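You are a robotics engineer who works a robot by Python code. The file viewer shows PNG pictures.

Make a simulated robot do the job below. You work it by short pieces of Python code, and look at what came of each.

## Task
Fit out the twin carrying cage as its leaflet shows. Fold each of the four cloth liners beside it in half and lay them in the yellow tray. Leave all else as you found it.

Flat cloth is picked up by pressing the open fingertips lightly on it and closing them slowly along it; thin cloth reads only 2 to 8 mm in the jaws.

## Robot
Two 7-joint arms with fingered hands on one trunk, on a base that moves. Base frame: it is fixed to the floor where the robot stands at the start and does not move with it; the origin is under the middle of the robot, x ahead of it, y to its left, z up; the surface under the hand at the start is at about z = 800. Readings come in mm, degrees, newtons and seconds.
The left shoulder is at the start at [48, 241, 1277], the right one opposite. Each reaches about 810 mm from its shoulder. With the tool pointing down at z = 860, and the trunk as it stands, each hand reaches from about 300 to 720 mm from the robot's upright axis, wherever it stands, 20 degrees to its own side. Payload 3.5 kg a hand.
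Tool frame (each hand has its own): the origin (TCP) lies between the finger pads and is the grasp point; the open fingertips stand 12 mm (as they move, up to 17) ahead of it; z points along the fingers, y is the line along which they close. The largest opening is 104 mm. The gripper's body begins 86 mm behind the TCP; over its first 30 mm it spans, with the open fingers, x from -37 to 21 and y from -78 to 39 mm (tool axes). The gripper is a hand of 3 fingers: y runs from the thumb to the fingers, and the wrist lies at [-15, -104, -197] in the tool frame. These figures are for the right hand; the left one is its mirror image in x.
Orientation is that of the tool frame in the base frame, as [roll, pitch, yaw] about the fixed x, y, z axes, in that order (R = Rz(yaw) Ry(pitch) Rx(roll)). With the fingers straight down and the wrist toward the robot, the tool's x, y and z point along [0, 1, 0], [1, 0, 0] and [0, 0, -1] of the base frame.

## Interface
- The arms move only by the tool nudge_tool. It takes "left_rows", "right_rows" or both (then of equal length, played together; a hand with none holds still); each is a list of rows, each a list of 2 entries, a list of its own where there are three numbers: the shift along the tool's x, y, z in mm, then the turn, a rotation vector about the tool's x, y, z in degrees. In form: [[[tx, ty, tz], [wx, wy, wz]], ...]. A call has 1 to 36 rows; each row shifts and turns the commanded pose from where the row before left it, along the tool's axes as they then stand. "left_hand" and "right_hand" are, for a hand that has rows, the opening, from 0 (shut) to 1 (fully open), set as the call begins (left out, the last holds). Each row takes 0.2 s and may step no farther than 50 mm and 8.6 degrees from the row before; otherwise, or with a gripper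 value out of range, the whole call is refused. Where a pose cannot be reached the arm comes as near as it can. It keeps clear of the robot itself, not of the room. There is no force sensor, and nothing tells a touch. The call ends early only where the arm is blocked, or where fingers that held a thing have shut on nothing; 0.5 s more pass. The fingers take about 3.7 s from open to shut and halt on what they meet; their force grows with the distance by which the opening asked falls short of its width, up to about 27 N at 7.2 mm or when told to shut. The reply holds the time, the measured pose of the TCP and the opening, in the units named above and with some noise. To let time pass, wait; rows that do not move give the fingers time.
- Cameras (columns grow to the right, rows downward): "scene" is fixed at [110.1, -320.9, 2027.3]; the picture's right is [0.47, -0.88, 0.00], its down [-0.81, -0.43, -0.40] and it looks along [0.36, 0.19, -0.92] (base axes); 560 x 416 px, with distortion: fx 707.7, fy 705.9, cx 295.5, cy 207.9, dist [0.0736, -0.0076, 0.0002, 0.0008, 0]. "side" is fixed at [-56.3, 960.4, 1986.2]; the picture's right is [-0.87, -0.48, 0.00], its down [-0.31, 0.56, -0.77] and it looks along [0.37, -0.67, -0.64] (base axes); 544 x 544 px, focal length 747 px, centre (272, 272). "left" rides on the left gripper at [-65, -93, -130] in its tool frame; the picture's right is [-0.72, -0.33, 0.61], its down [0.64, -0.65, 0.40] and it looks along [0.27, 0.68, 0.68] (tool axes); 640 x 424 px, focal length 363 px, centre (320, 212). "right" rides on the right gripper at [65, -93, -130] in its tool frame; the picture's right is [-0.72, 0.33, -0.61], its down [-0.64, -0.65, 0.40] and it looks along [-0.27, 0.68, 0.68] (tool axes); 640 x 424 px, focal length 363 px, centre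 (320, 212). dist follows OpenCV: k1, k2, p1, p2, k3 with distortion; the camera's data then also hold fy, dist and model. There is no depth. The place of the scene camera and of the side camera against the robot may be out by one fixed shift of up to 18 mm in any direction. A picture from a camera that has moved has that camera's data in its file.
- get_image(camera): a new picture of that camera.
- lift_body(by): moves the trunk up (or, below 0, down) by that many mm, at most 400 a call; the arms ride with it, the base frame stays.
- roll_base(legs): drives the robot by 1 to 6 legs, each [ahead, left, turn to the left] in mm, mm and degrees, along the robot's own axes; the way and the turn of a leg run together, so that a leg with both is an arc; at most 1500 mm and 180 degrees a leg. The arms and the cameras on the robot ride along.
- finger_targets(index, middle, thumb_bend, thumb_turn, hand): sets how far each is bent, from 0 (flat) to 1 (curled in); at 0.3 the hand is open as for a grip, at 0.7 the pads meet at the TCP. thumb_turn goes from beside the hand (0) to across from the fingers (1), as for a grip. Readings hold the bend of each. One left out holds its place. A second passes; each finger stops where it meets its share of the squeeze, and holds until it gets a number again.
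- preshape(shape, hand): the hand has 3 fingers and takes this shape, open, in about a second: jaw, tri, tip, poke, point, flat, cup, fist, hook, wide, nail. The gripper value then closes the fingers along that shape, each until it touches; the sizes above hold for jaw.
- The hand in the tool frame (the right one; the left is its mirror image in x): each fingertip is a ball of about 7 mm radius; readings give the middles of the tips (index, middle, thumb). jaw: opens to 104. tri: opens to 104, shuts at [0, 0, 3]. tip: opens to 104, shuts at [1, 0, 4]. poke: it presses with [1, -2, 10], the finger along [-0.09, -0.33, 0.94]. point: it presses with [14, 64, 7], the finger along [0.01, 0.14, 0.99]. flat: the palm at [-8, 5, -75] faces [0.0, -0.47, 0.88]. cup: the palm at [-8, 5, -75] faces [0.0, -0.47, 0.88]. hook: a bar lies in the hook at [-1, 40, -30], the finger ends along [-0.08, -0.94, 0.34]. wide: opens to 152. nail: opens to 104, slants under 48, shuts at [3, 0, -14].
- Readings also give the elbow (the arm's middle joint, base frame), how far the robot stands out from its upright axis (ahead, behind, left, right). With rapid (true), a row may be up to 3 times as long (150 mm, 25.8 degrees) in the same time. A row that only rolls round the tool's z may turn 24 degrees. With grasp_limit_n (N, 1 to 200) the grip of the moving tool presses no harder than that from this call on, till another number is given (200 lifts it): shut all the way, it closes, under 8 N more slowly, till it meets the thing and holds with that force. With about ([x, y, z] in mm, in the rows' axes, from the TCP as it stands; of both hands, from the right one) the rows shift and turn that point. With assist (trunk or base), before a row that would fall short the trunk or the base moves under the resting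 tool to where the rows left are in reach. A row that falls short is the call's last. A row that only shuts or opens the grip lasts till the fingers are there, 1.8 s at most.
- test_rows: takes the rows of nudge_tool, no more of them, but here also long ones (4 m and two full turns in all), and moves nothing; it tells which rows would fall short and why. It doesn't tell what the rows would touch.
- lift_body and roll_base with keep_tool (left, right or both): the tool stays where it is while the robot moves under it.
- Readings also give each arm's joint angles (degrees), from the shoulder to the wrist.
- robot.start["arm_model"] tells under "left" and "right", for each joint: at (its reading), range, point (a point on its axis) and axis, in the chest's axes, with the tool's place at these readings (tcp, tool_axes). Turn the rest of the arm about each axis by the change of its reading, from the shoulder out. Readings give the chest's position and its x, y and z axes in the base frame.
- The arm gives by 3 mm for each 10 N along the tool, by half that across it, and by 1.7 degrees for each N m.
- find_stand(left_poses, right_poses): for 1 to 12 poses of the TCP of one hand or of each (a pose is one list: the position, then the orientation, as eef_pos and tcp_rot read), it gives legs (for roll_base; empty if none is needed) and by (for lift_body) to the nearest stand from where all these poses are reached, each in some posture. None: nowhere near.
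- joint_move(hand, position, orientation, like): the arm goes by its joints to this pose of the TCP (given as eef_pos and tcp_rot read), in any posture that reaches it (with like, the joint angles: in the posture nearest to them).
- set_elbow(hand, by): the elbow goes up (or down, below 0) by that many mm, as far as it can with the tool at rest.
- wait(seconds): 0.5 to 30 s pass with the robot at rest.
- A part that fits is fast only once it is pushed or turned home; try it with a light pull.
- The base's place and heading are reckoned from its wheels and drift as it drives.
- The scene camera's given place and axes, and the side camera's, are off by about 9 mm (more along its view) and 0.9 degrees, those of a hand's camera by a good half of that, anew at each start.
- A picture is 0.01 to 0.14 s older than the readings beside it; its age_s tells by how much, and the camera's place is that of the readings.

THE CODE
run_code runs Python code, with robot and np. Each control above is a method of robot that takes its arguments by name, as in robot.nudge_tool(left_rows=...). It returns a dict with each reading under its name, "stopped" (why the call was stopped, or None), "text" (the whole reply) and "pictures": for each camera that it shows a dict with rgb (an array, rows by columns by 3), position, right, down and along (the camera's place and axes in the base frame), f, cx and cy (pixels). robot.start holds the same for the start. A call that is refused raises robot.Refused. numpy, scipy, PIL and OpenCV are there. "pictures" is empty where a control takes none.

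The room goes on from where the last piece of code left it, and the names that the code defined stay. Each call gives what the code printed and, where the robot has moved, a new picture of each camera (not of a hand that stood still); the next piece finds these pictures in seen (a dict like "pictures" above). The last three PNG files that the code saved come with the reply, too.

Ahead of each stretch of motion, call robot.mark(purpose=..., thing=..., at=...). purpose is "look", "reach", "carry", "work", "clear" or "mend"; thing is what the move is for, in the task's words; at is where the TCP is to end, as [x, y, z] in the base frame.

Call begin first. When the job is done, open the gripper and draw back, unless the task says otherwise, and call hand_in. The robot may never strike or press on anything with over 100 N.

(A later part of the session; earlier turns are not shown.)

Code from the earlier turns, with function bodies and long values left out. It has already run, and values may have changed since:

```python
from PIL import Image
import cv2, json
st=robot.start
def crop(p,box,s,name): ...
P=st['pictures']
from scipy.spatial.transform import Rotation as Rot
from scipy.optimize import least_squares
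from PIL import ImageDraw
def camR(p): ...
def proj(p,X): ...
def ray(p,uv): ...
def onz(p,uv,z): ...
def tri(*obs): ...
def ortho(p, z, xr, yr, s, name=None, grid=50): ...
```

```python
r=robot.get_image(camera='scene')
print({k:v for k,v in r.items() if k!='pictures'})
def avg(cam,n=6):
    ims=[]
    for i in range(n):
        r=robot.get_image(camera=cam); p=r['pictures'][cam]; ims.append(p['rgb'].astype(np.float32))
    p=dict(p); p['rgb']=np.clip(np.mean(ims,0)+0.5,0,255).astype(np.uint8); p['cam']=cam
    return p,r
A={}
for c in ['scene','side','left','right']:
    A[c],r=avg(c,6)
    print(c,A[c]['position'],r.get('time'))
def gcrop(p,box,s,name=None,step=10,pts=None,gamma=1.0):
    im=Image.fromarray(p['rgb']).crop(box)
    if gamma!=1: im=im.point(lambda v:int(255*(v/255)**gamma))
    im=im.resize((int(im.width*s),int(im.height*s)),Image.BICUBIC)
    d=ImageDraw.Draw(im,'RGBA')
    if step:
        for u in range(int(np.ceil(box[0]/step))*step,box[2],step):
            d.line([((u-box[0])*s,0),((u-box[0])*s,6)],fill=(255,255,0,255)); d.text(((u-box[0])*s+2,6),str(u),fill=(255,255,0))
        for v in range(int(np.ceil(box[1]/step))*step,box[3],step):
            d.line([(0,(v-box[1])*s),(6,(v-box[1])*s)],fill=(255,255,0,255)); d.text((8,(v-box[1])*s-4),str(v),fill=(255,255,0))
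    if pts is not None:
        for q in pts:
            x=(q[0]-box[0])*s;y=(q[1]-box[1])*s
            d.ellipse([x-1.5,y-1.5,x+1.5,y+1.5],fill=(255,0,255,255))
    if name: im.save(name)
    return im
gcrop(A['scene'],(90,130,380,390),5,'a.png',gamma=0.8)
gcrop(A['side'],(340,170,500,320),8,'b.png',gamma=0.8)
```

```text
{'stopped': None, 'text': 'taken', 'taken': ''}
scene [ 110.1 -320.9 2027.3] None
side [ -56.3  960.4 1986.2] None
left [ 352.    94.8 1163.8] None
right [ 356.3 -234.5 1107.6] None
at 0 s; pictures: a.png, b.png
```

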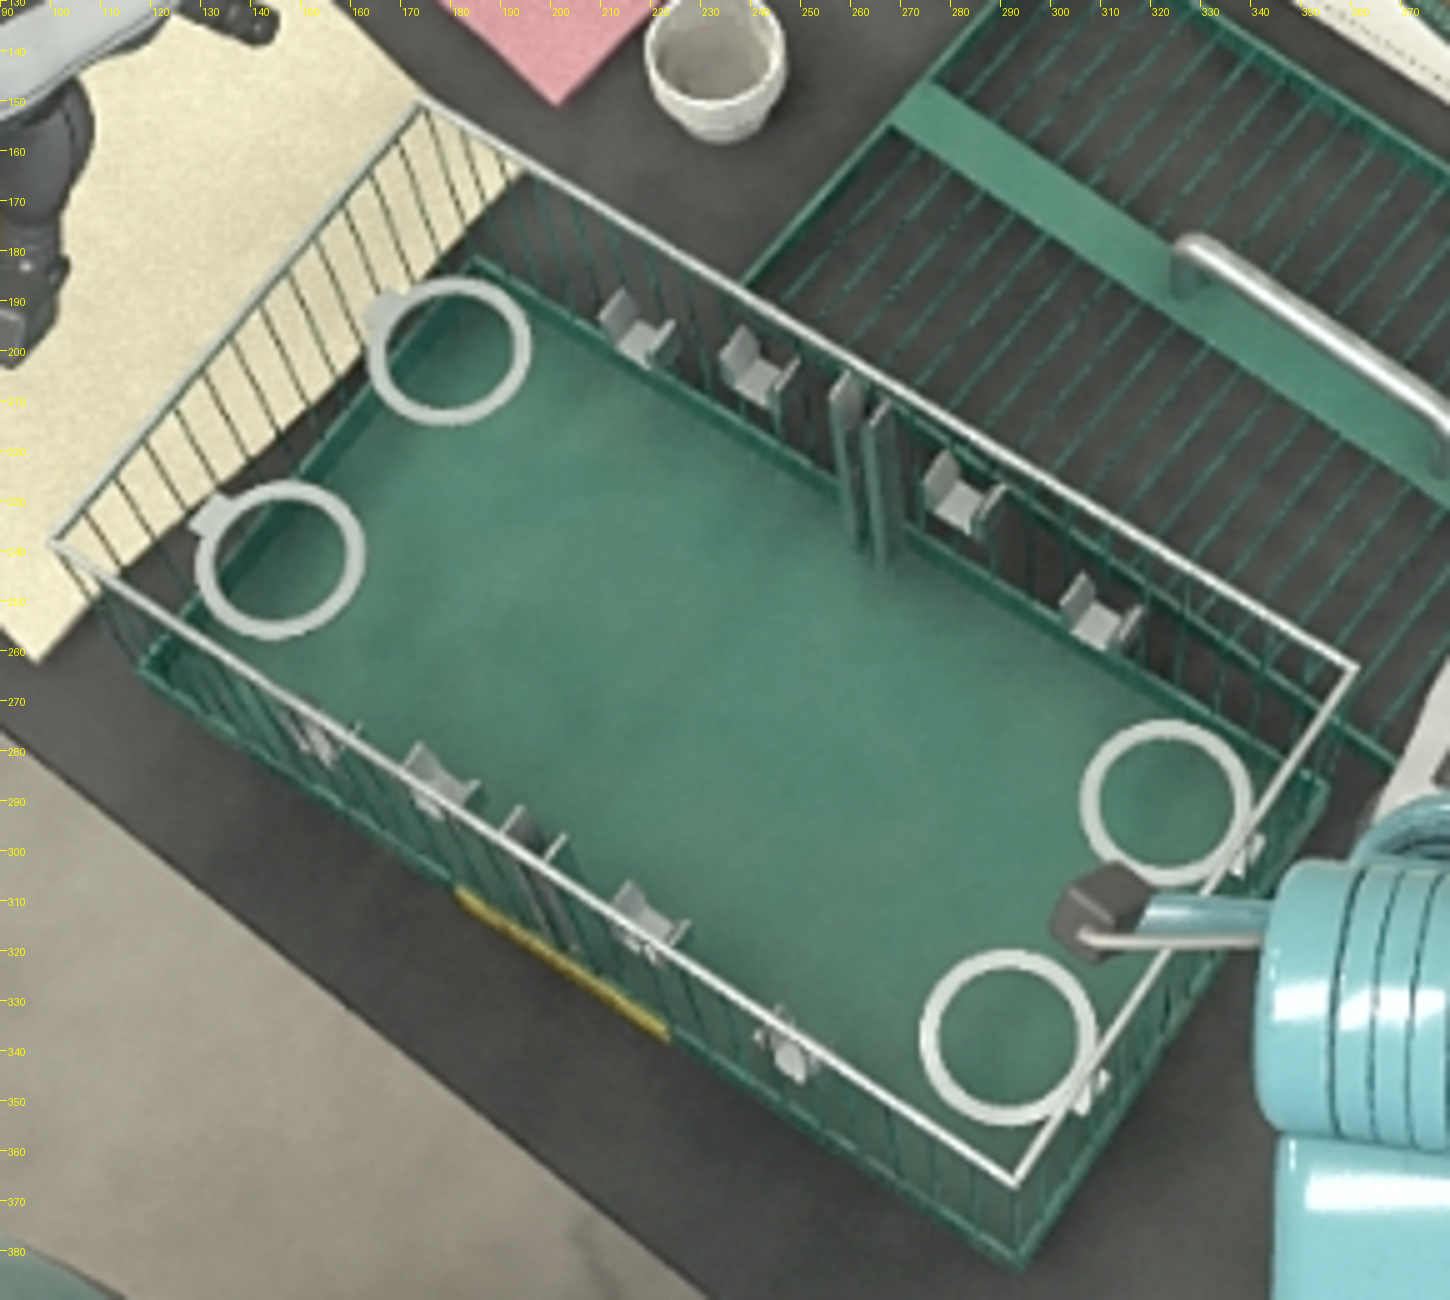

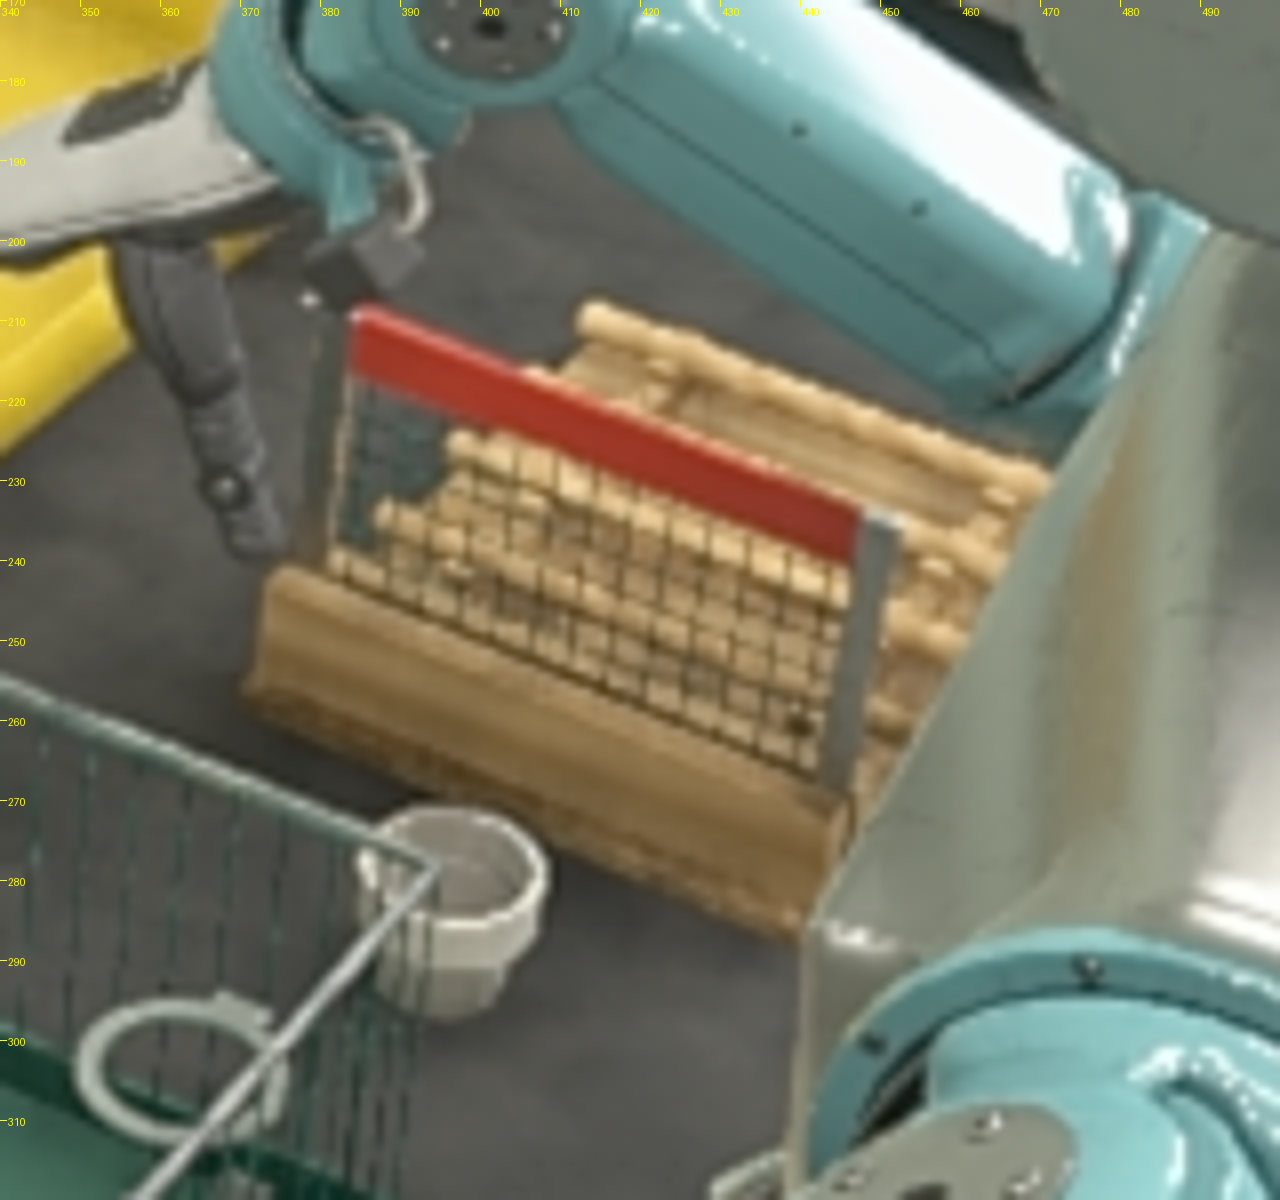

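```python
def sheet(items,name,h=14,s=9,cols=6,gamma=0.85):
    # items: (pic, uv, label). Cross marks uv. One tick = 2 px
    W=2*h*s; rows=(len(items)+cols-1)//cols
    S=Image.new('RGB',(cols*(W+4),rows*(W+4)))
    for i,(p,uv,lab) in enumerate(items):
        M=np.array([[1/s,0,uv[0]-h-0.5+0.5/s],[0,1/s,uv[1]-h-0.5+0.5/s]])
        im=cv2.warpAffine(p['rgb'],M,(W,W),flags=cv2.INTER_CUBIC|cv2.WARP_INVERSE_MAP)
        I=Image.fromarray(im).point(lambda v:int(255*(v/255)**gamma)); d=ImageDraw.Draw(I,'RGBA'); c=W/2
        for a,b in [((c-14,c),(c-4,c)),((c+4,c),(c+14,c)),((c,c-14),(c,c-4)),((c,c+4),(c,c+14))]: d.line([a,b],fill=(255,0,255,255))
        d.text((2,2),lab+' %.1f,%.1f'%tuple(uv),fill=(0,255,255))
        S.paste(I,((i%cols)*(W+4),(i//cols)*(W+4)))
    S.save(name)
OB={}
OB['scene']={'cFL':(174.0,150.4),'cNL':(100.6,238.2),'cNR':(293.0,366.8),'cFR':(360.8,263.4),'rFL':(179.6,200.0),'rNL':(146.0,242.0),'rFR':(323.2,290.4),'rNR':(291.6,337.4),
 'pkNR':(201.2,151.2),'crNR':(97.6,262.4),'pkFR':(289,64),'pkNL':(109.5,83),'pkFL':(197.5,4.5),'crFL':(102,95),'grFR':(85,91),'blNR':(94.5,75),'lfBL':(289,91),'lfBR':(466,204.5),'lfTR':(551.5,71),'ldFL':(304,113.5),'ldFR':(471,224),'dvF':(469.3,363.2)}
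OB['side']={'cFL':(211,345),'cNR':(394,278.3),'cFR':(316.5,245),'rNR':(362.7,303.7),'pkNR':(180,383.5),'pkFR':(98.5,327),'pkNL':(85.5,461.5),'pkFL':(4,393),'crFL':(98.5,466),'grFR':(83,482.5),'blNR':(70,476.5),'lfBL':(127.5,326),'lfBR':(248.5,238),'lfTR':(199.5,131),'ldFL':(156,314),'ldFR':(264.5,234),'crFR':(192,388),'dvF':(378.6,207.3)}
OB['left']={'cFL':(388,196.5),'rFL':(497,256.5),'pkNR':(408,216),'pkFR':(357.5,90),'grFR':(141,381),'blNR':(143,367),'lfBL':(389,90.5),'ldFL':(429,67.5),'crFR':(421.5,229.5)}
OB['right']={'cFR':(253.5,169),'rFR':(94,231),'lfBR':(347,171.5),'lfTR':(544.5,5)}
sheet([(A['scene'],uv,k) for k,uv in OB['scene'].items()],'a.png')
sheet([(A['side'],uv,k) for k,uv in OB['side'].items()],'b.png')
sheet([(A[c],uv,c[0]+k) for c in ['left','right'] for k,uv in OB[c].items()],'c.png')
```

```text
at 0 s; pictures: a.png, b.png, c.png
```

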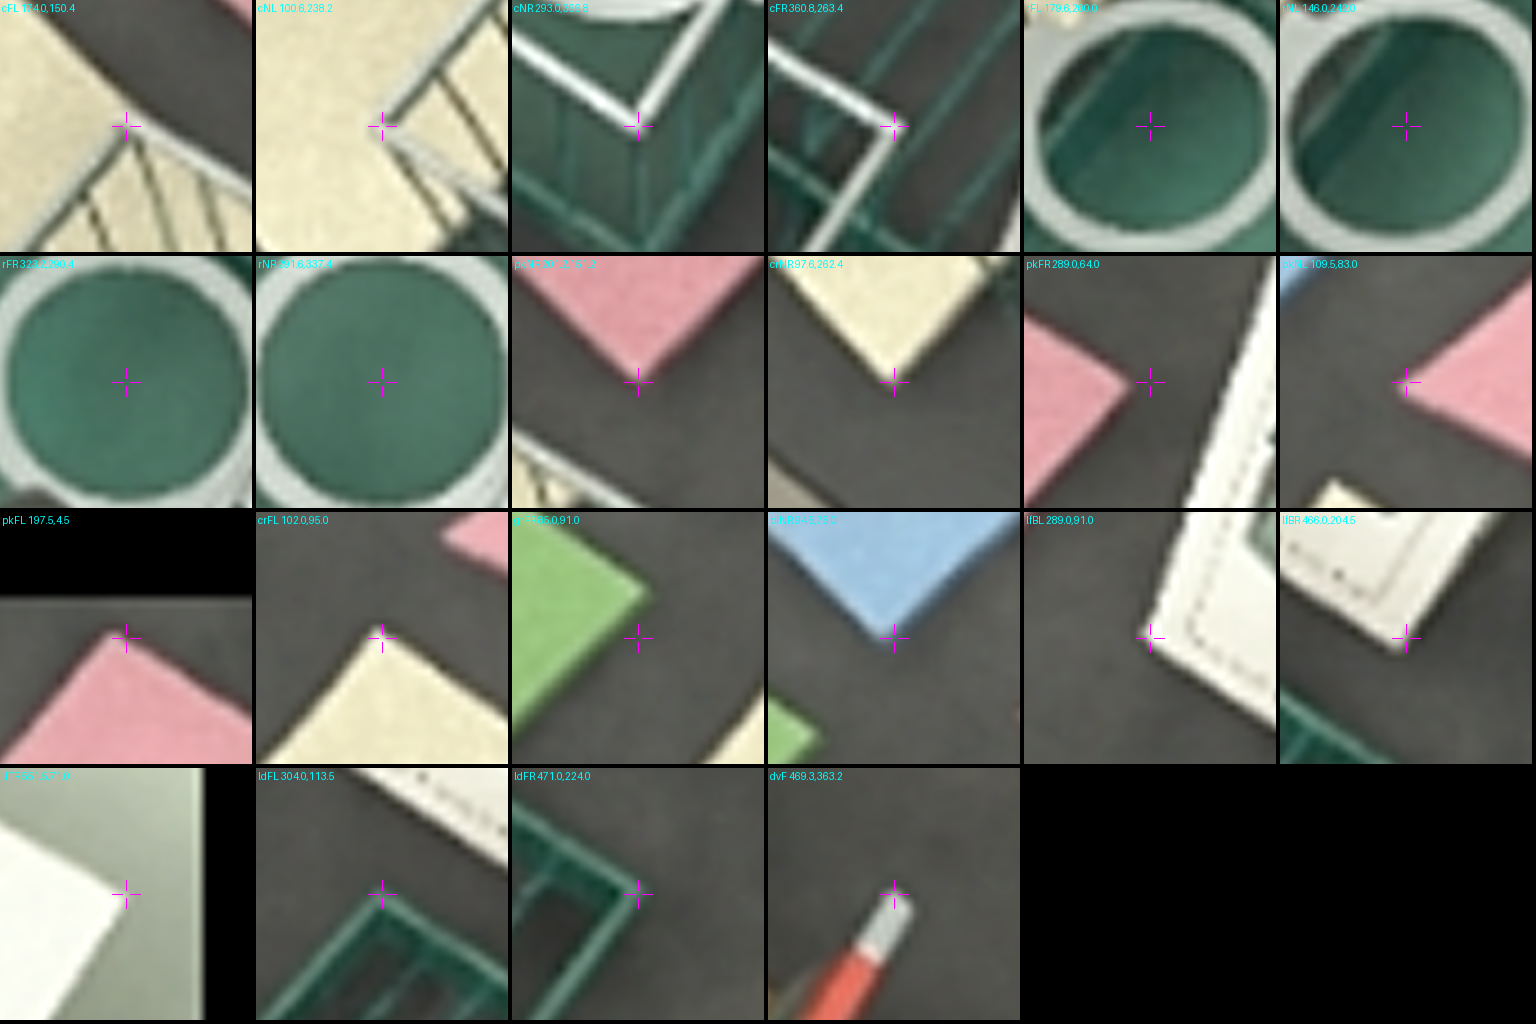

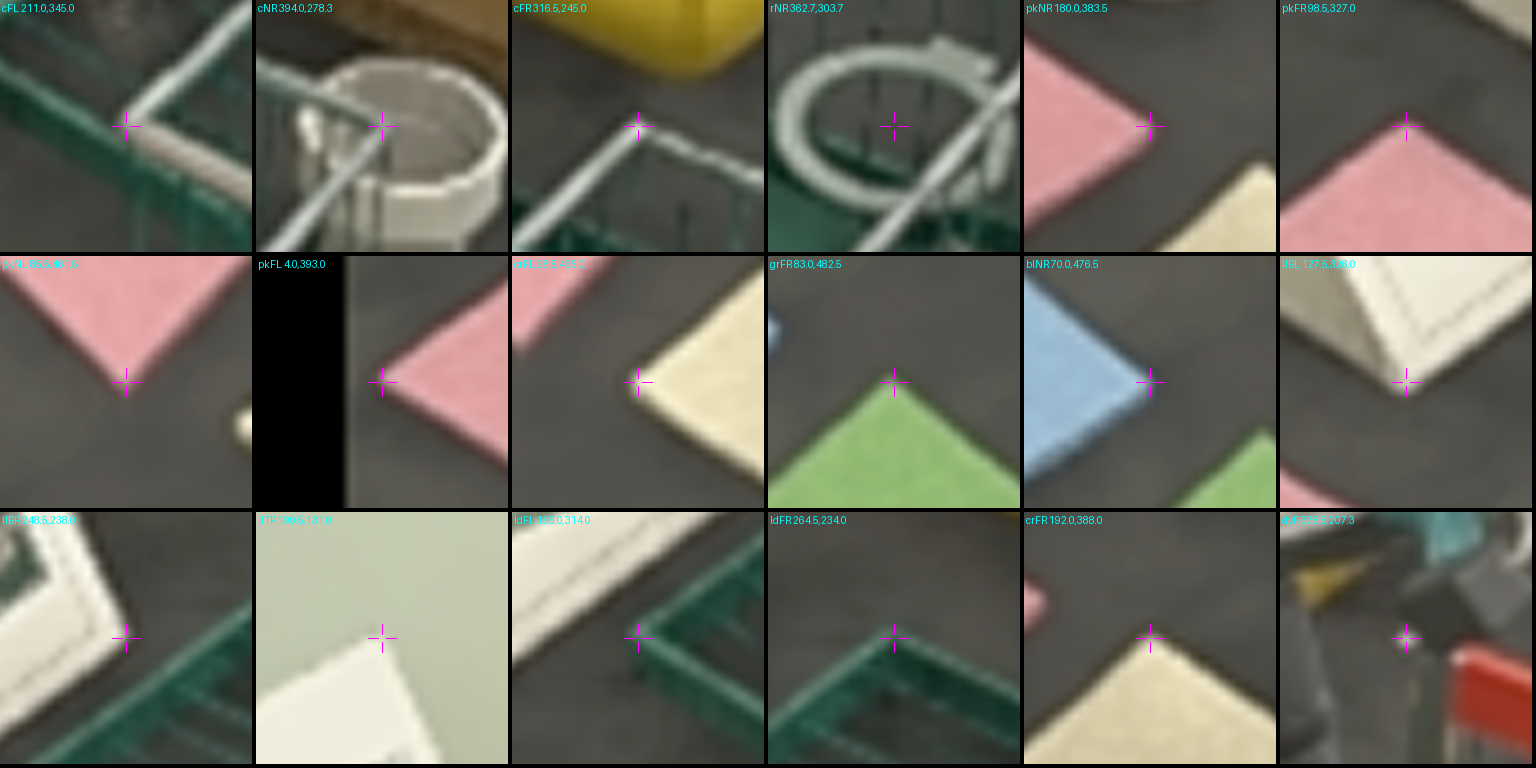

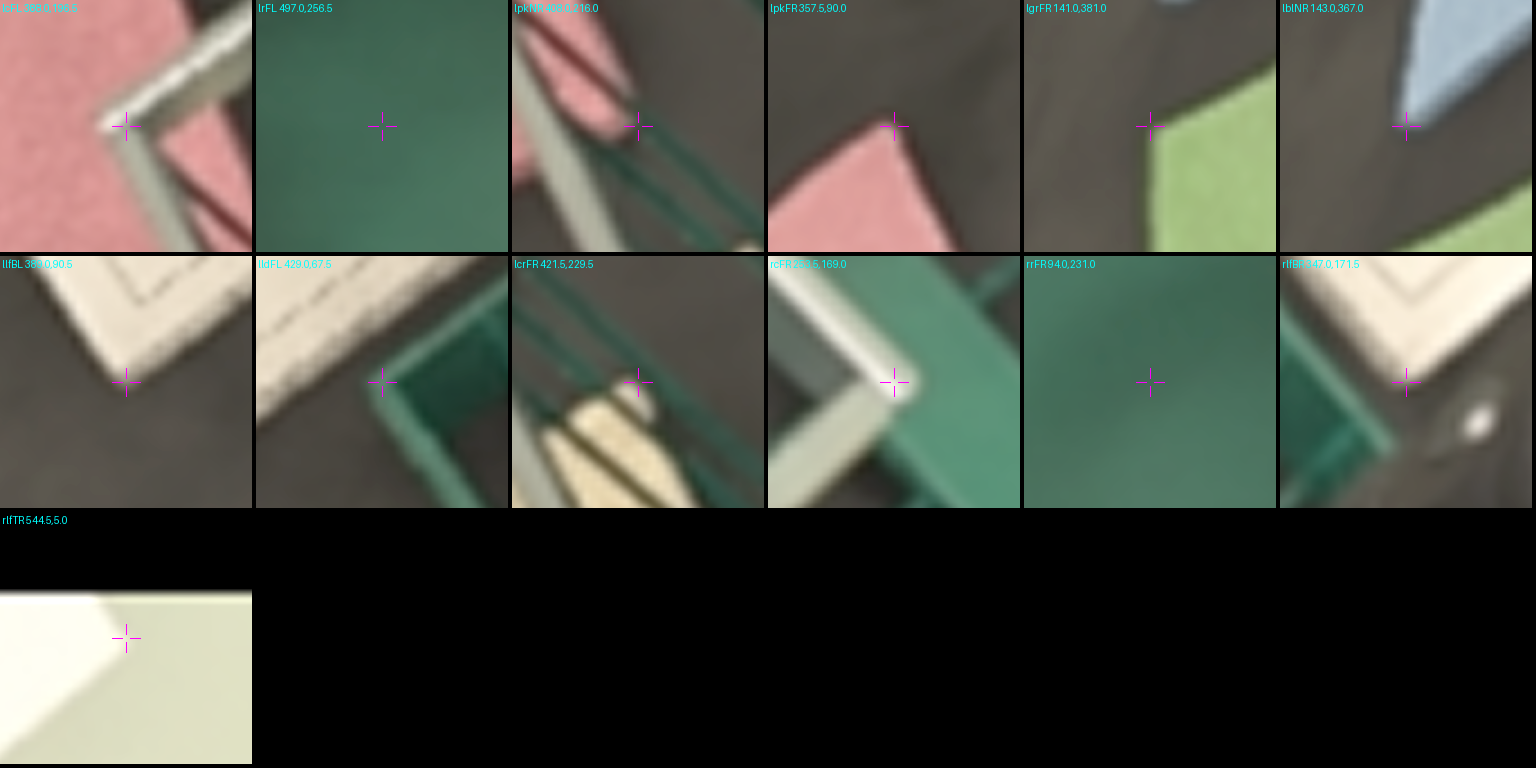

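```python
def Rm(rpy): return Rot.from_euler('xyz',rpy,degrees=True).as_matrix()
def pose(r,h): return np.array(r[h+'_eef_pos'],float),Rm(r[h+'_tcp_rot'])
def tips(r,h):
    p,R=pose(r,h); return p+np.array(r[h+'_fingertips'])@R.T
OB['scene'].update({'pkNR':(201.2,151.4),'crNR':(97.3,262.8),'pkFR':(287.0,64.3),'pkNL':(108.3,83.5),'pkFL':(196.2,3.4),'crFL':(101.6,93.8),'grFR':(86.6,86),'blNR':(93.3,75.7),'lfBL':(288.0,91.2),'lfBR':(465.2,206.0),'lfTR':(551.6,71.4),'ldFL':(304,114.0),'ldFR':(471,223.8),'dvF':(470,364.2),'cNR':(293.0,366.6),'cFL':(174.2,150.2)})
OB['side'].update({'cFL':(211.6,344.6),'lfBL':(127.5,327.3),'lfTR':(199.3,130.2),'crFL':(98,466),'grFR':(82.7,482.0),'pkFR':(98.4,326.3),'pkNR':(180.3,383.7),'crFR':(192,387.5),'pkNL':(85.3,462)})
OB['left'].update({'cFL':(387.6,196.6),'pkFR':(357,89),'lfBL':(389,91),'ldFL':(428.5,67.7),'crFR':(420.5,228.8)})
OB['right'].update({'lfBR':(347,172),'lfTR':(544.6,5.6),'cFR':(253.3,168.8)})
del OB['left']['pkNR']
items=[]
for c in ['left','right','scene','side']:
    for h in (['left','right'] if c in('scene','side') else [c]):
        for i,X in enumerate(tips(st,h)):
            items.append((A[c],proj(A[c],X),c[:2]+h[0]+str(i)))
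sheet(items,'a.png',h=21,s=6)
gcrop(A['left'],(400,0,640,424),4,'b.png',step=20,gamma=0.8)
gcrop(A['right'],(0,0,320,330),4,'c.png',step=20,gamma=0.8)
```

```text
at 0 s; pictures: a.png, b.png, c.png
```

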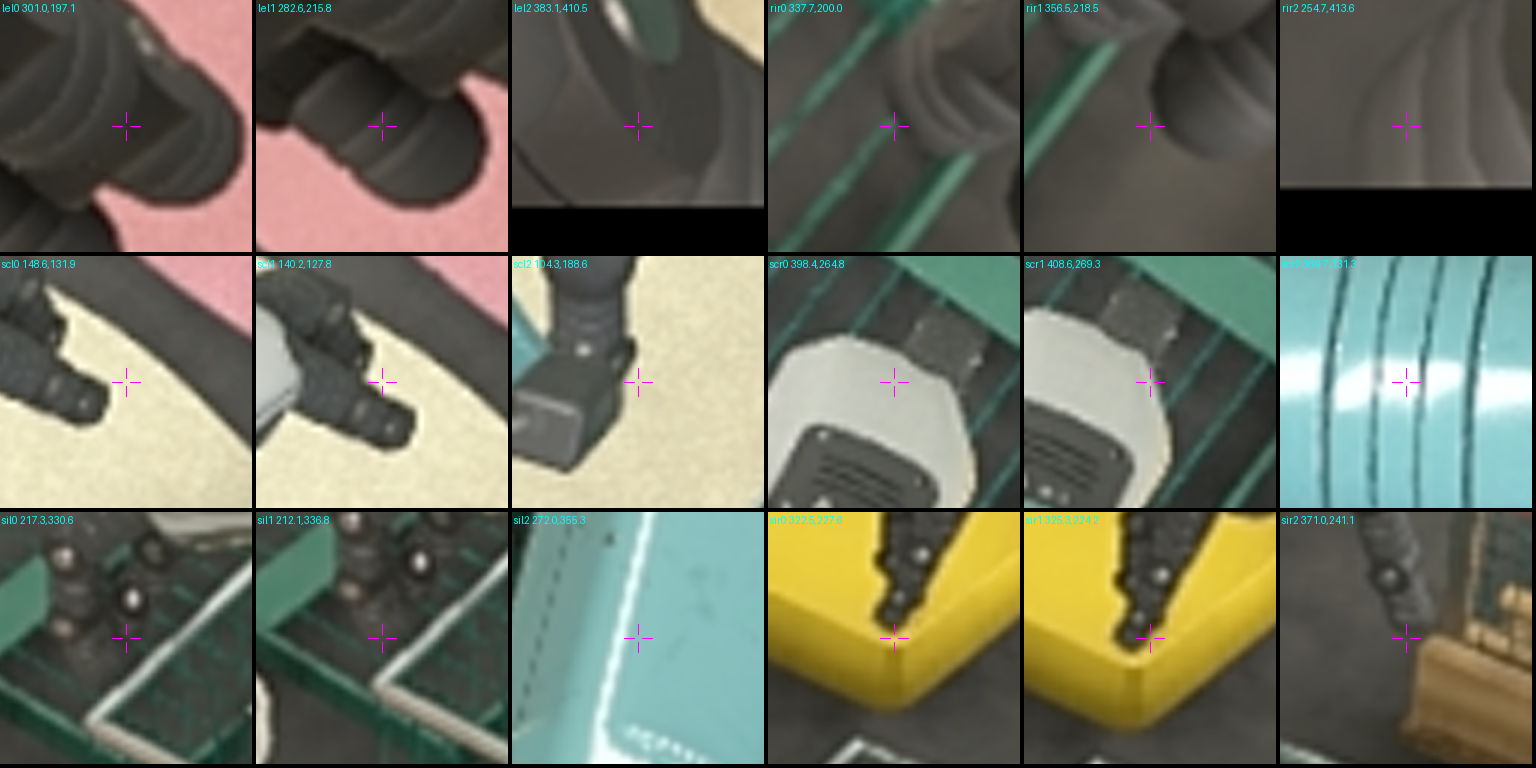

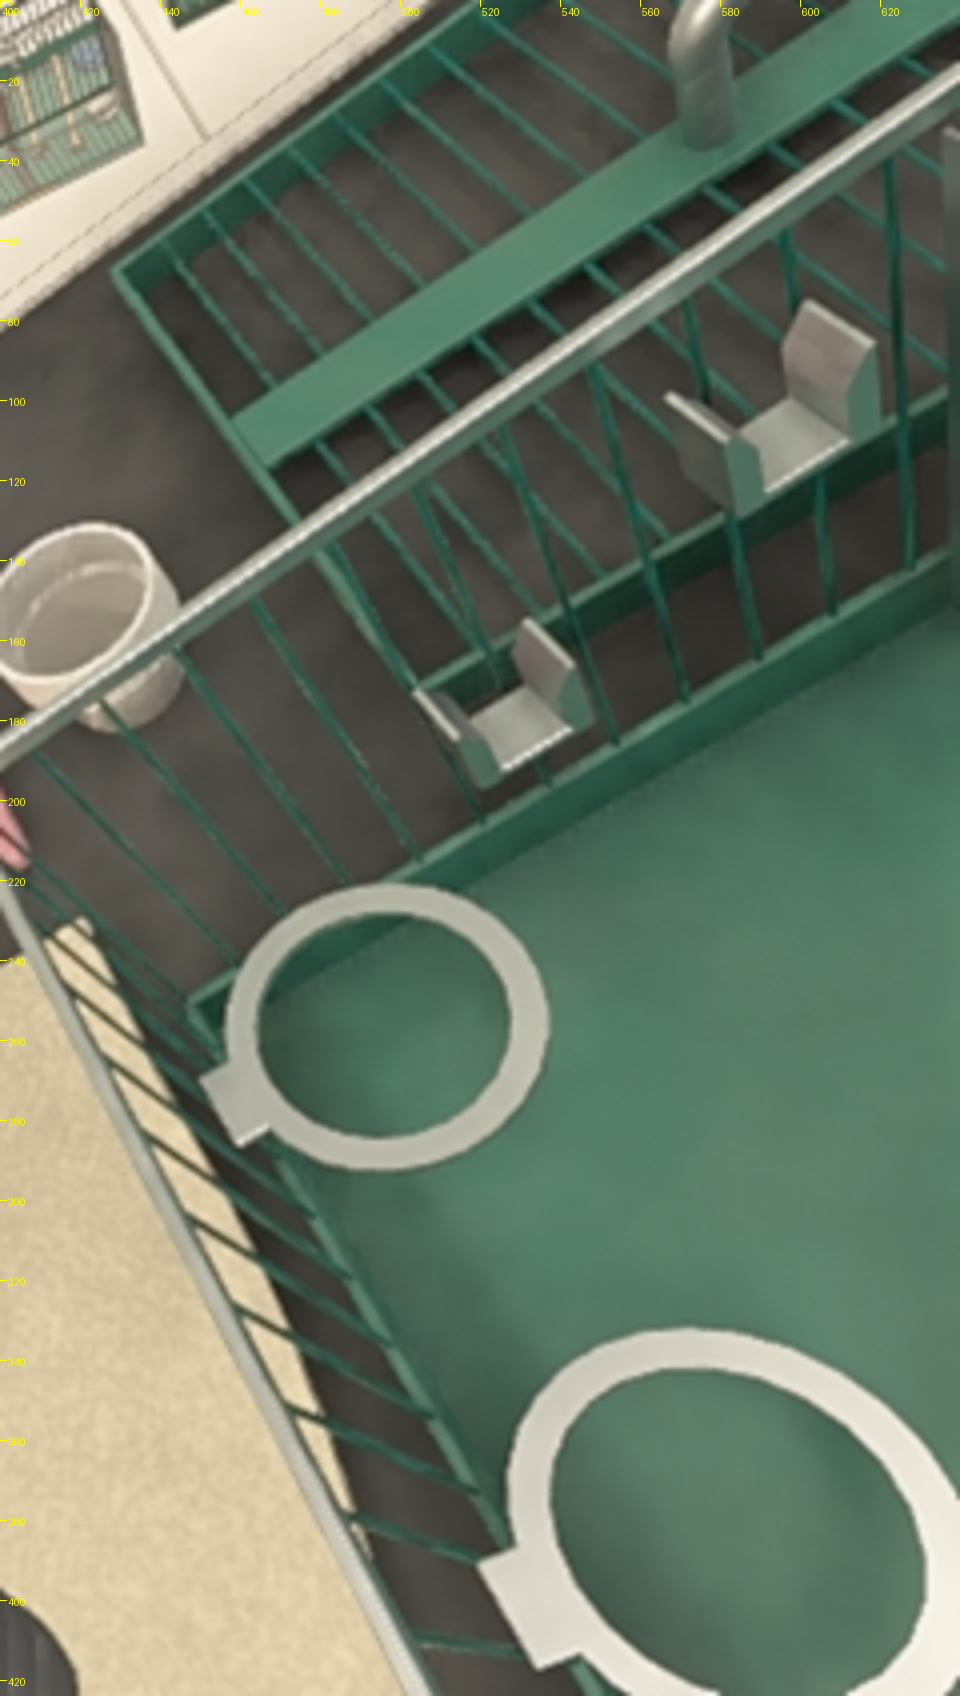

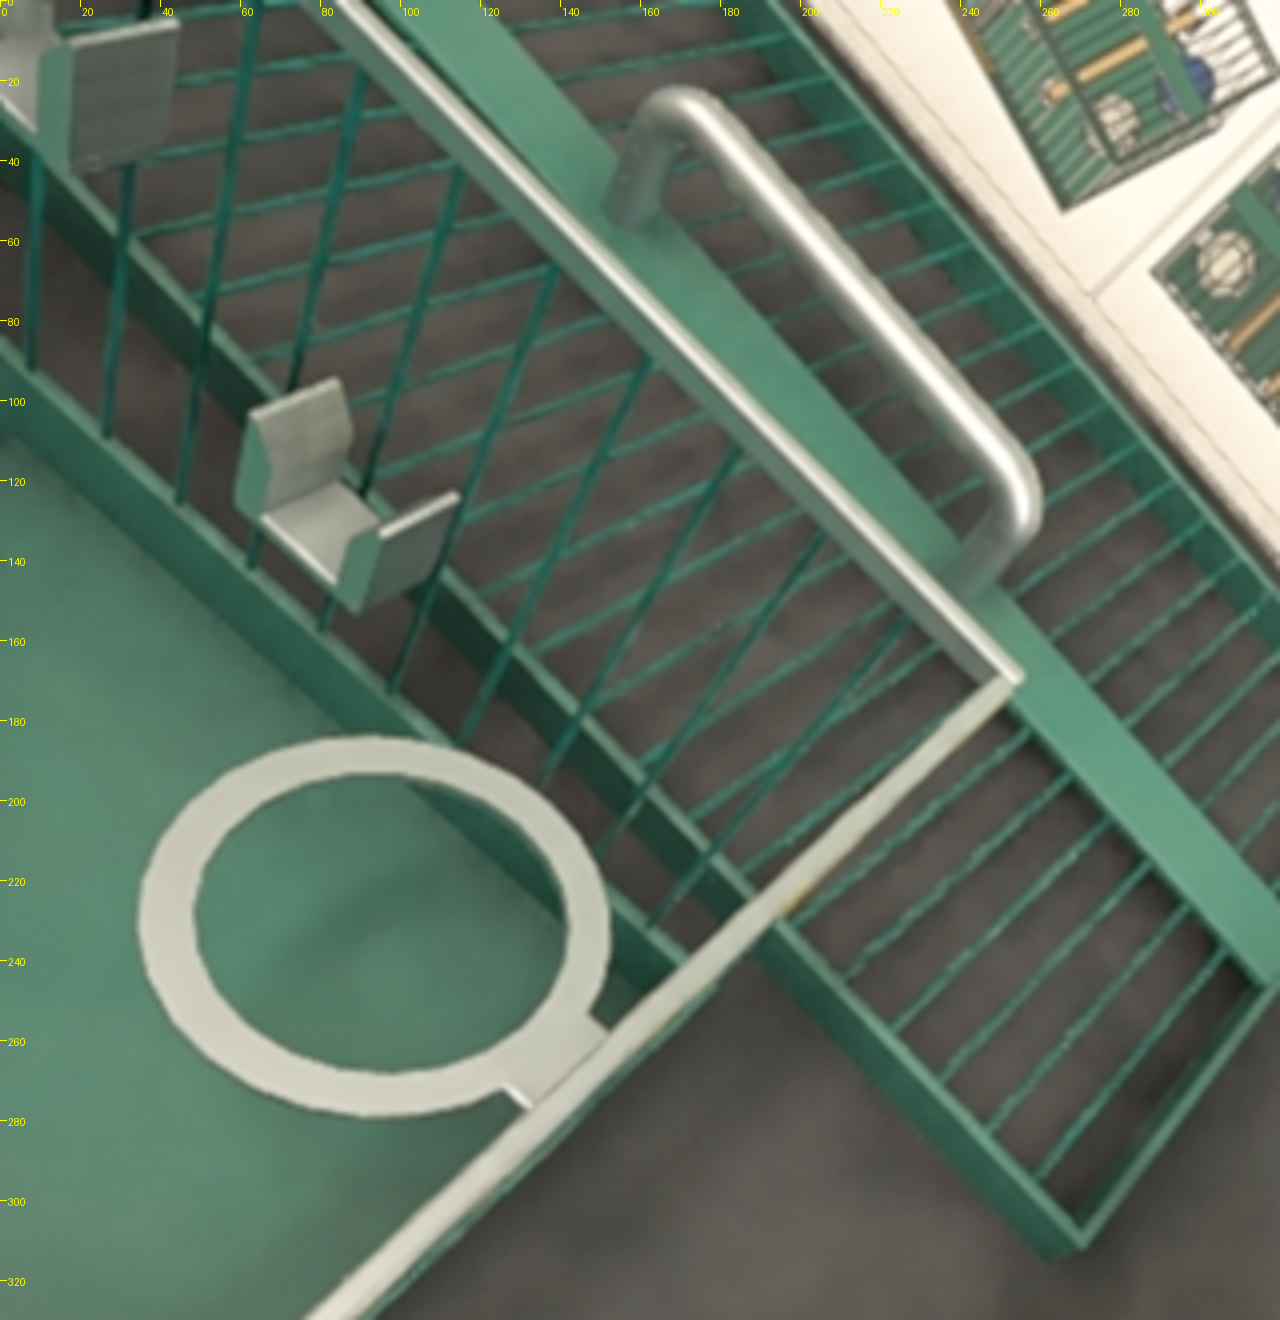

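```python
VIEWS={}   # name -> dict(pic, cam, stand, obs)
def addview(name,pic,cam,obs,known=None,stand=0):
    VIEWS[name]=dict(pic=pic,cam=cam,stand=stand,obs=dict(obs),known=list(known or []))
tl=tips(st,'left'); tr=tips(st,'right')
addview('scene0',A['scene'],'scene',OB['scene'],[(tl[0],(142.3,135.7),1.2)])
addview('side0',A['side'],'side',OB['side'],[(tr[0],(321.5,223.3),1.2)])
addview('left0',A['left'],'left',OB['left'],[(tl[0],(309.2,199.4),2),(tl[1],(288.4,218.1),2)])
addview('right0',A['right'],'right',OB['right'],[(tr[0],(347.9,193.2),2),(tr[1],(367.8,212.8),2)])
CAMS=['scene','side','left','right']
CC={c:np.zeros(6) for c in CAMS}
PT={}
def corr(p,cam,cc=None):
    c=CC[cam] if cc is None else cc
    R=camR(p); q=dict(p)
    q['position']=p['position']+c[:3]@R
    R2=Rot.from_rotvec(np.radians(c[3:])).as_matrix().T@R
    q['right'],q['down'],q['along']=R2
    return q
SAMEZ=[['pkNR','crNR','pkFR','pkNL','pkFL','crFL','grFR','blNR','crFR'],['cFL','cNL','cNR','cFR'],['rFL','rNL','rFR','rNR'],['ldFL','ldFR']]
EXTRA=[]
def ba(verbose=True):
    names=sorted({k for v in VIEWS.values() for k in v['obs']})
    for n in names:
        if n not in PT:
            ob=[(corr(v['pic'],v['cam']),v['obs'][n]) for v in VIEWS.values() if n in v['obs']]
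            PT[n]=tri(*ob)[0] if len(ob)>1 else onz(ob[0][0],ob[0][1],850)
    idx={n:i for i,n in enumerate(names)}
    x0=np.concatenate([CC[c] for c in CAMS]+[PT[n] for n in names])
    def f(x,rep=False):
        cc={c:x[6*i:6*i+6] for i,c in enumerate(CAMS)}; X=x[24:].reshape(-1,3); res=[]
        for vn,v in VIEWS.items():
            q=corr(v['pic'],v['cam'],cc[v['cam']]); sg=0.5 if v['cam'] in('scene','side') else 0.8
            ks=list(v['obs'])
            if ks:
                e=proj(q,X[[idx[k] for k in ks]])-np.array([v['obs'][k] for k in ks]); res.append(e.ravel()/sg)
                if rep: print(vn,'rms %.2f'%np.sqrt((e**2).mean()),{k:tuple(np.round(ee,1)) for k,ee in zip(ks,e) if np.abs(ee).max()>2*sg})
            for K,uv,s in v['known']:
                e=proj(q,K)-uv; res.append(e/s)
                if rep: print('   known',np.round(e,1))
        for c in CAMS:
            s=[12,12,15,.7,.7,.7] if c in('scene','side') else [3,3,4,.35,.35,.35]
            res.append(cc[c]/s)
        for g in SAMEZ:
            z=X[[idx[k] for k in g if k in idx],2]
            if len(z)>1: res.append((z-z.mean())/0.4)
        D={n:X[i] for n,i in idx.items()}
        for fn in EXTRA: res.append(np.atleast_1d(fn(D)))
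        res.append((X-x0[24:].reshape(-1,3)).ravel()/300)
        return np.concatenate(res)
    s=least_squares(f,x0,loss='soft_l1',f_scale=2)
    for i,c in enumerate(CAMS): CC[c]=s.x[6*i:6*i+6]
    for n,i in idx.items(): PT[n]=s.x[24+3*i:27+3*i]
    if verbose:
        f(s.x,True)
        cov=np.linalg.inv(s.jac.T@s.jac); sd=np.sqrt(np.diag(cov))
        for i,c in enumerate(CAMS): print(c,np.round(CC[c],2),np.round(sd[6*i:6*i+6],2))
        for n,i in idx.items(): print(n,np.round(PT[n],1),np.round(sd[24+3*i:27+3*i],1))
np.set_printoptions(suppress=True,linewidth=160,legacy='1.25') if np.__version__>='2' else np.set_printoptions(suppress=True,linewidth=160)
def rect(D):
    a=D['cFL']-D['cNL']; b=D['cFR']-D['cNR']; c=D['cNL']-D['cNR']
    return np.r_[(a-b)[:2]/0.4,(a@c)/np.linalg.norm(c)/0.4]
EXTRA.append(rect)
ba()
```

```text
scene0 rms 2.80 {'rFL': (10.0, -15.4), 'blNR': (-1.1, -0.0)}
   known [3.  7.6]
side0 rms 1.95 {'pkFR': (1.2, -0.4), 'blNR': (0.4, 1.4), 'crFR': (-0.7, -11.3)}
   known [-3.4  4.7]
left0 rms 6.43 {'pkFR': (-20.2, -1.5), 'grFR': (4.7, 0.2), 'blNR': (0.9, -7.3), 'lfBL': (-12.9, 0.8)}
   known [ -0.8 -16.1]
   known [-23.5   1. ]
right0 rms 0.44 {}
   known [-4.3  7. ]
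   known [-5.5  4.7]
scene [31.03 -6.38 -9.36  0.08 -1.31  2.  ] [7.28 5.37 5.47 0.26 0.33 0.27]
side [-45.62  -1.12   2.99   0.09   1.8    1.21] [9.28 6.41 8.94 0.22 0.33 0.26]
left [-19.06   9.83 108.91   5.64   7.06  -5.46] [0.99 0.89 4.78 0.33 0.35 0.31]
right [-4.87 -0.55 -5.8  -0.01  0.23  2.2 ] [1.77 1.57 3.94 0.27 0.28 0.34]
blNR [665.9 429.6 836.8] [5.2 3.4 4.8]
cFL [538.8 134.  967.4] [3.6 1.1 3.6]
cFR [ 488.7 -241.2  967. ] [3.5 1.9 3.6]
cNL [346.2 159.6 967.1] [2.9 1.6 3.6]
cNR [ 296.2 -215.7  966.9] [2.8 2.3 3.6]
crFL [637.  387.4 836.8] [4.9 3.  4.7]
crFR [601.1 120.6 836.5] [4.4 1.6 4.7]
crNR [329.5 200.5 836.6] [3.2 2.3 4.8]
dvF [ 418.  -450.9  962.5] [3.8 3.4 4.3]
grFR [640.5 427.3 836.9] [5.  3.2 4.8]
ldFL [767.1   0.1 841.2] [5.3 1.8 4.6]
ldFR [ 688.  -375.1  841.3] [5.1 3.  4.6]
lfBL [806.7  54.  830. ] [5.6 2.1 4.9]
lfBR [ 721.7 -352.6  831.8] [5.4 2.9 4.9]
lfTR [ 871.4 -387.9 1083.5] [6.  3.2 3.4]
pkFL [914.3 328.7 836.5] [6.6 3.4 4.8]
pkFR [859.9  85.1 836.2] [6.1 2.3 4.7]
pkNL [663.7 389.8 836.6] [5.  3.  4.7]
pkNR [610.4 145.6 836.3] [4.3 1.8 4.7]
rFL [516.8 104.  898.2] [3.9 1.4 4.5]
rFR [ 442.6 -197.9  898. ] [3.3 2.  4.5]
rNL [388.  117.2 898. ] [3.2 2.  4.5]
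rNR [ 348.7 -184.4  897.9] [2.9 2.2 4.5]
at 0 s; pictures: none, as the robot has not moved
```

```python
o=VIEWS['left0']['obs']; o['grFL']=o.pop('grFR'); o['blNL']=o.pop('blNR')
SAMEZ[0]+=['grFL','blNL']
CC={c:np.zeros(6) for c in CAMS}; PT.clear()
ba()
```

```text
scene0 rms 0.23 {}
   known [ 0.2 -1. ]
side0 rms 0.31 {'dvF': (1.1, 0.4)}
   known [-0.6  1.3]
left0 rms 0.28 {}
   known [-0.9 -0.4]
   known [ 1.1 -0.2]
right0 rms 0.22 {}
   known [-0.1  0.7]
   known [-0.8  0.2]
scene [16.33  0.8  -0.01  0.17 -0.35  0.4 ] [5.76 4.49 4.38 0.21 0.27 0.17]
side [ 0.77  1.57  5.66 -0.14  0.09  0.29] [6.34 6.09 7.42 0.21 0.23 0.18]
left [-3.62 -1.28  3.05 -0.02 -0.19 -0.07] [1.25 1.1  2.66 0.23 0.25 0.26]
right [-5.11  2.66  6.26 -0.13 -0.08  0.4 ] [1.19 1.1  2.72 0.25 0.25 0.23]
blNL [718. 674. 811.] [5.6 8.4 3.3]
blNR [662.8 425.6 810.9] [3.3 2.8 3.4]
cFL [535.3 128.1 952. ] [2.1 1.2 2.3]
cFR [ 495.5 -246.1  952.3] [2.2 1.2 2.3]
cNL [340.6 148.8 952.1] [1.6 1.4 2.3]
cNR [ 300.8 -225.3  951.9] [1.6 1.6 2.3]
crFL [632.6 384.2 811.2] [3.1 2.6 3.3]
crFR [586.2 139.  811.1] [2.7 1.6 3.3]
crNR [327.7 190.6 811. ] [2.  1.9 3.3]
dvF [ 429.8 -459.4  945.2] [2.6 2.5 3.3]
grFL [695.4 679.5 811. ] [5.4 8.5 3.3]
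grFR [635.2 423.5 810.9] [3.2 2.8 3.4]
ldFL [774.1   0.1 819.6] [3.7 1.4 3.3]
ldFR [ 704.9 -380.4  819.6] [3.6 2.2 3.3]
lfBL [813.3  56.1 807.3] [3.9 1.5 3.5]
lfBR [ 738.9 -357.7  809.8] [3.9 2.1 3.6]
lfTR [ 887.1 -384.1 1069.3] [4.4 2.  2.3]
pkFL [916.4 333.8 810.9] [4.6 2.8 3.4]
pkFR [869.   87.7 811. ] [4.3 1.7 3.3]
pkNL [659.7 387.4 811. ] [3.2 2.6 3.3]
pkNR [612.1 141.2 811. ] [2.8 1.6 3.3]
rFL [480.8  97.7 879.1] [2.1 1.3 3. ]
rFR [ 448.4 -204.1  879.1] [2.1 1.3 3.1]
rNL [386.1 108.1 879.1] [1.9 1.6 3.1]
rNR [ 353.8 -194.   879.1] [1.8 1.6 3. ]
at 0 s; pictures: none, as the robot has not moved
```

```python
AM=st['arm_model']
def fk(h,q,chest=None):
    m=AM[h]; R=np.eye(3); t=np.zeros(3); pts=[]
    for i in range(7):
        a=np.array(m['axis'][i]); p=np.array(m['point'][i]); pts.append(R@p+t)
        Ri=Rot.from_rotvec(a/np.linalg.norm(a)*np.radians(q[i]-m['at'][i])).as_matrix()
        t=t+R@(p-Ri@p); R=R@Ri
    X=R@np.array(m['tcp'])+t; T=R@np.array(m['tool_axes']).T
    r=chest or S; C=np.array(r['chest axes']).T; c=np.array(r['chest position'])
    return C@X+c, C@T, np.array(pts)@C.T+c
S=st
print(fk('right',st['right_joint angles']))
def ik(h,X,R,q0=None,chest=None,w=0.03):
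    rg=np.array(AM[h]['range']); q0=np.array(q0 if q0 is not None else S[h+'_joint angles'],float)
    q0=np.clip(q0,rg[:,0]+3.1,rg[:,1]-3.1)
    def f(q):
        x,r,_=fk(h,q,chest); return np.r_[x-X,np.degrees(Rot.from_matrix(r@R.T).as_rotvec())*3,w*(q-q0)]
    s=least_squares(f,q0,bounds=(rg[:,0]+3,rg[:,1]-3))
    return s.x,np.linalg.norm(s.fun[:6])
def down(yaw): return Rm([180,0,yaw])
def C(c): return corr(A[c],c)
dn=onz(C('side'),(452.5,235),945); print('div near',dn,np.linalg.norm(dn-PT['dvF']),np.degrees(np.arctan2(*(PT['dvF']-dn)[1::-1])))
for uv in [(389,234),(396,225),(405,217),(413,209.5)]: print(onz(C('side'),uv,845))
print(onz(C('scene'),(483.5,399),845))
for X,yaw in [((336,-443,935),170),((336,-443,935),-10),((418,-49,1090),174),((418,-49,1090),-6),((300,-650,840),170),((300,-650,840),-10),((430,50,880),174)]:
    q,e=ik('right',np.array(X),down(yaw)); print(X,yaw,np.round(q),round(e,1),np.round(fk('right',q)[2][3]))
```

```text
(array([ 449.50696969, -299.2526103 ,  977.66292736]), array([[-0.00050413,  1.00005977, -0.00130298],
       [ 0.99999999,  0.00045058, -0.00055675],
       [-0.00053882, -0.00130309, -1.00005994]]), array([[  47.542     , -173.5       , 1276.866     ],
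       [  47.542     , -240.5       , 1276.866     ],
       [  61.29584748, -289.63979576, 1202.12605497],
       [ 121.61409994, -402.41647801, 1031.78786388],
       [ 206.48196821, -382.28732083, 1065.74658555],
       [ 345.40782949, -314.306992  , 1175.04270837],
       [ 378.39512643, -314.3924373 , 1131.04842494]]))
div near [ 241.69918198 -438.09046373  945.        ] 189.3253234768139 -6.448062679949536
[ 411.96449014 -500.4827581   845.        ]
[ 410.56719442 -544.614651    845.        ]
[ 402.96787    -588.43890429  845.        ]
[ 396.65742222 -630.09899136  845.        ]
[ 415.73401891 -510.35827169  845.        ]
(336, -443, 935) 170 [   7.   41.   25.   92.   78. -110.  -84.] 0.1 [  82. -448. 1059.]
(336, -443, 935) -10 [  14.   -2.   21.  120.  -45. -112.   55.] 0.0 [ 122. -243.  983.]
(418, -49, 1090) 174 [  49.    9.  -24.  109.   63. -110.  -24.] 0.0 [ 276. -276. 1081.]
(418, -49, 1090) -6 [  15.  -20.  -40.  118.  -66. -112.   86.] 126.2 [ 120. -120. 1009.]
(300, -650, 840) 170 [  41.   55.   13.   12.   55.  -96. -143.] 22.9 [ 169. -492. 1159.]
(300, -650, 840) -10 [  1.  31.  28.  86.  -6. -87.  73.] 0.0 [  58. -409. 1026.]
(430, 50, 880) 174 [ 34.  -0. -38.  83.  44. -79. -43.] 0.0 [ 215. -222. 1025.]
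at 0 s; pictures: none, as the robot has not moved
```

```python
def plane(p,O,a,b,ar,br,s,name=None,grid=20,gamma=0.8,lab=True):
    # picture right = a, picture down = b
    aa=np.arange(ar[0],ar[1],1/s)+0.5/s; bb=np.arange(br[0],br[1],1/s)+0.5/s
    Bg,Ag=np.meshgrid(bb,aa,indexing='ij')
    X=np.asarray(O)+Ag[...,None]*np.asarray(a)+Bg[...,None]*np.asarray(b)
    uv=proj(p,X).astype(np.float32)
    im=cv2.remap(p['rgb'],uv[...,0]-0.5,uv[...,1]-0.5,cv2.INTER_CUBIC)
    I=Image.fromarray(im).point(lambda v:int(255*(v/255)**gamma)); d=ImageDraw.Draw(I,'RGBA')
    if grid:
        for x in range(int(np.ceil(ar[0]/grid))*grid,int(ar[1])+1,grid):
            c=(x-ar[0])*s; d.line([(c,0),(c,I.height)],fill=(0,255,255,110 if x==0 else 45)); d.text((c+2,2),str(x),fill=(255,255,0))
        for y in range(int(np.ceil(br[0]/grid))*grid,int(br[1])+1,grid):
            c=(y-br[0])*s; d.line([(0,c),(I.width,c)],fill=(0,255,255,110 if y==0 else 45)); d.text((2,c+1),str(y),fill=(255,255,0))
    if name: I.save(name)
    return I
def hcat(ims,name):
    W=sum(i.width+4 for i in ims); H=max(i.height for i in ims); o=Image.new('RGB',(W,H)); x=0
    for i in ims: o.paste(i,(x,0)); x+=i.width+4
    o.save(name); return o
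p,R=pose(st,'right')
i1=plane(C('side'),p,R[:,1],R[:,2],(-160,100),(-260,30),3.5)
i1.save('a.png')
hcat([gcrop(C('scene'),(210,120,256,166),12,step=5),gcrop(C('side'),(158,330,204,376),12,step=5),gcrop(C('left'),(385,122,455,192),8,step=5)],'b.png')
```

```text
at 0 s; pictures: a.png, b.png
```

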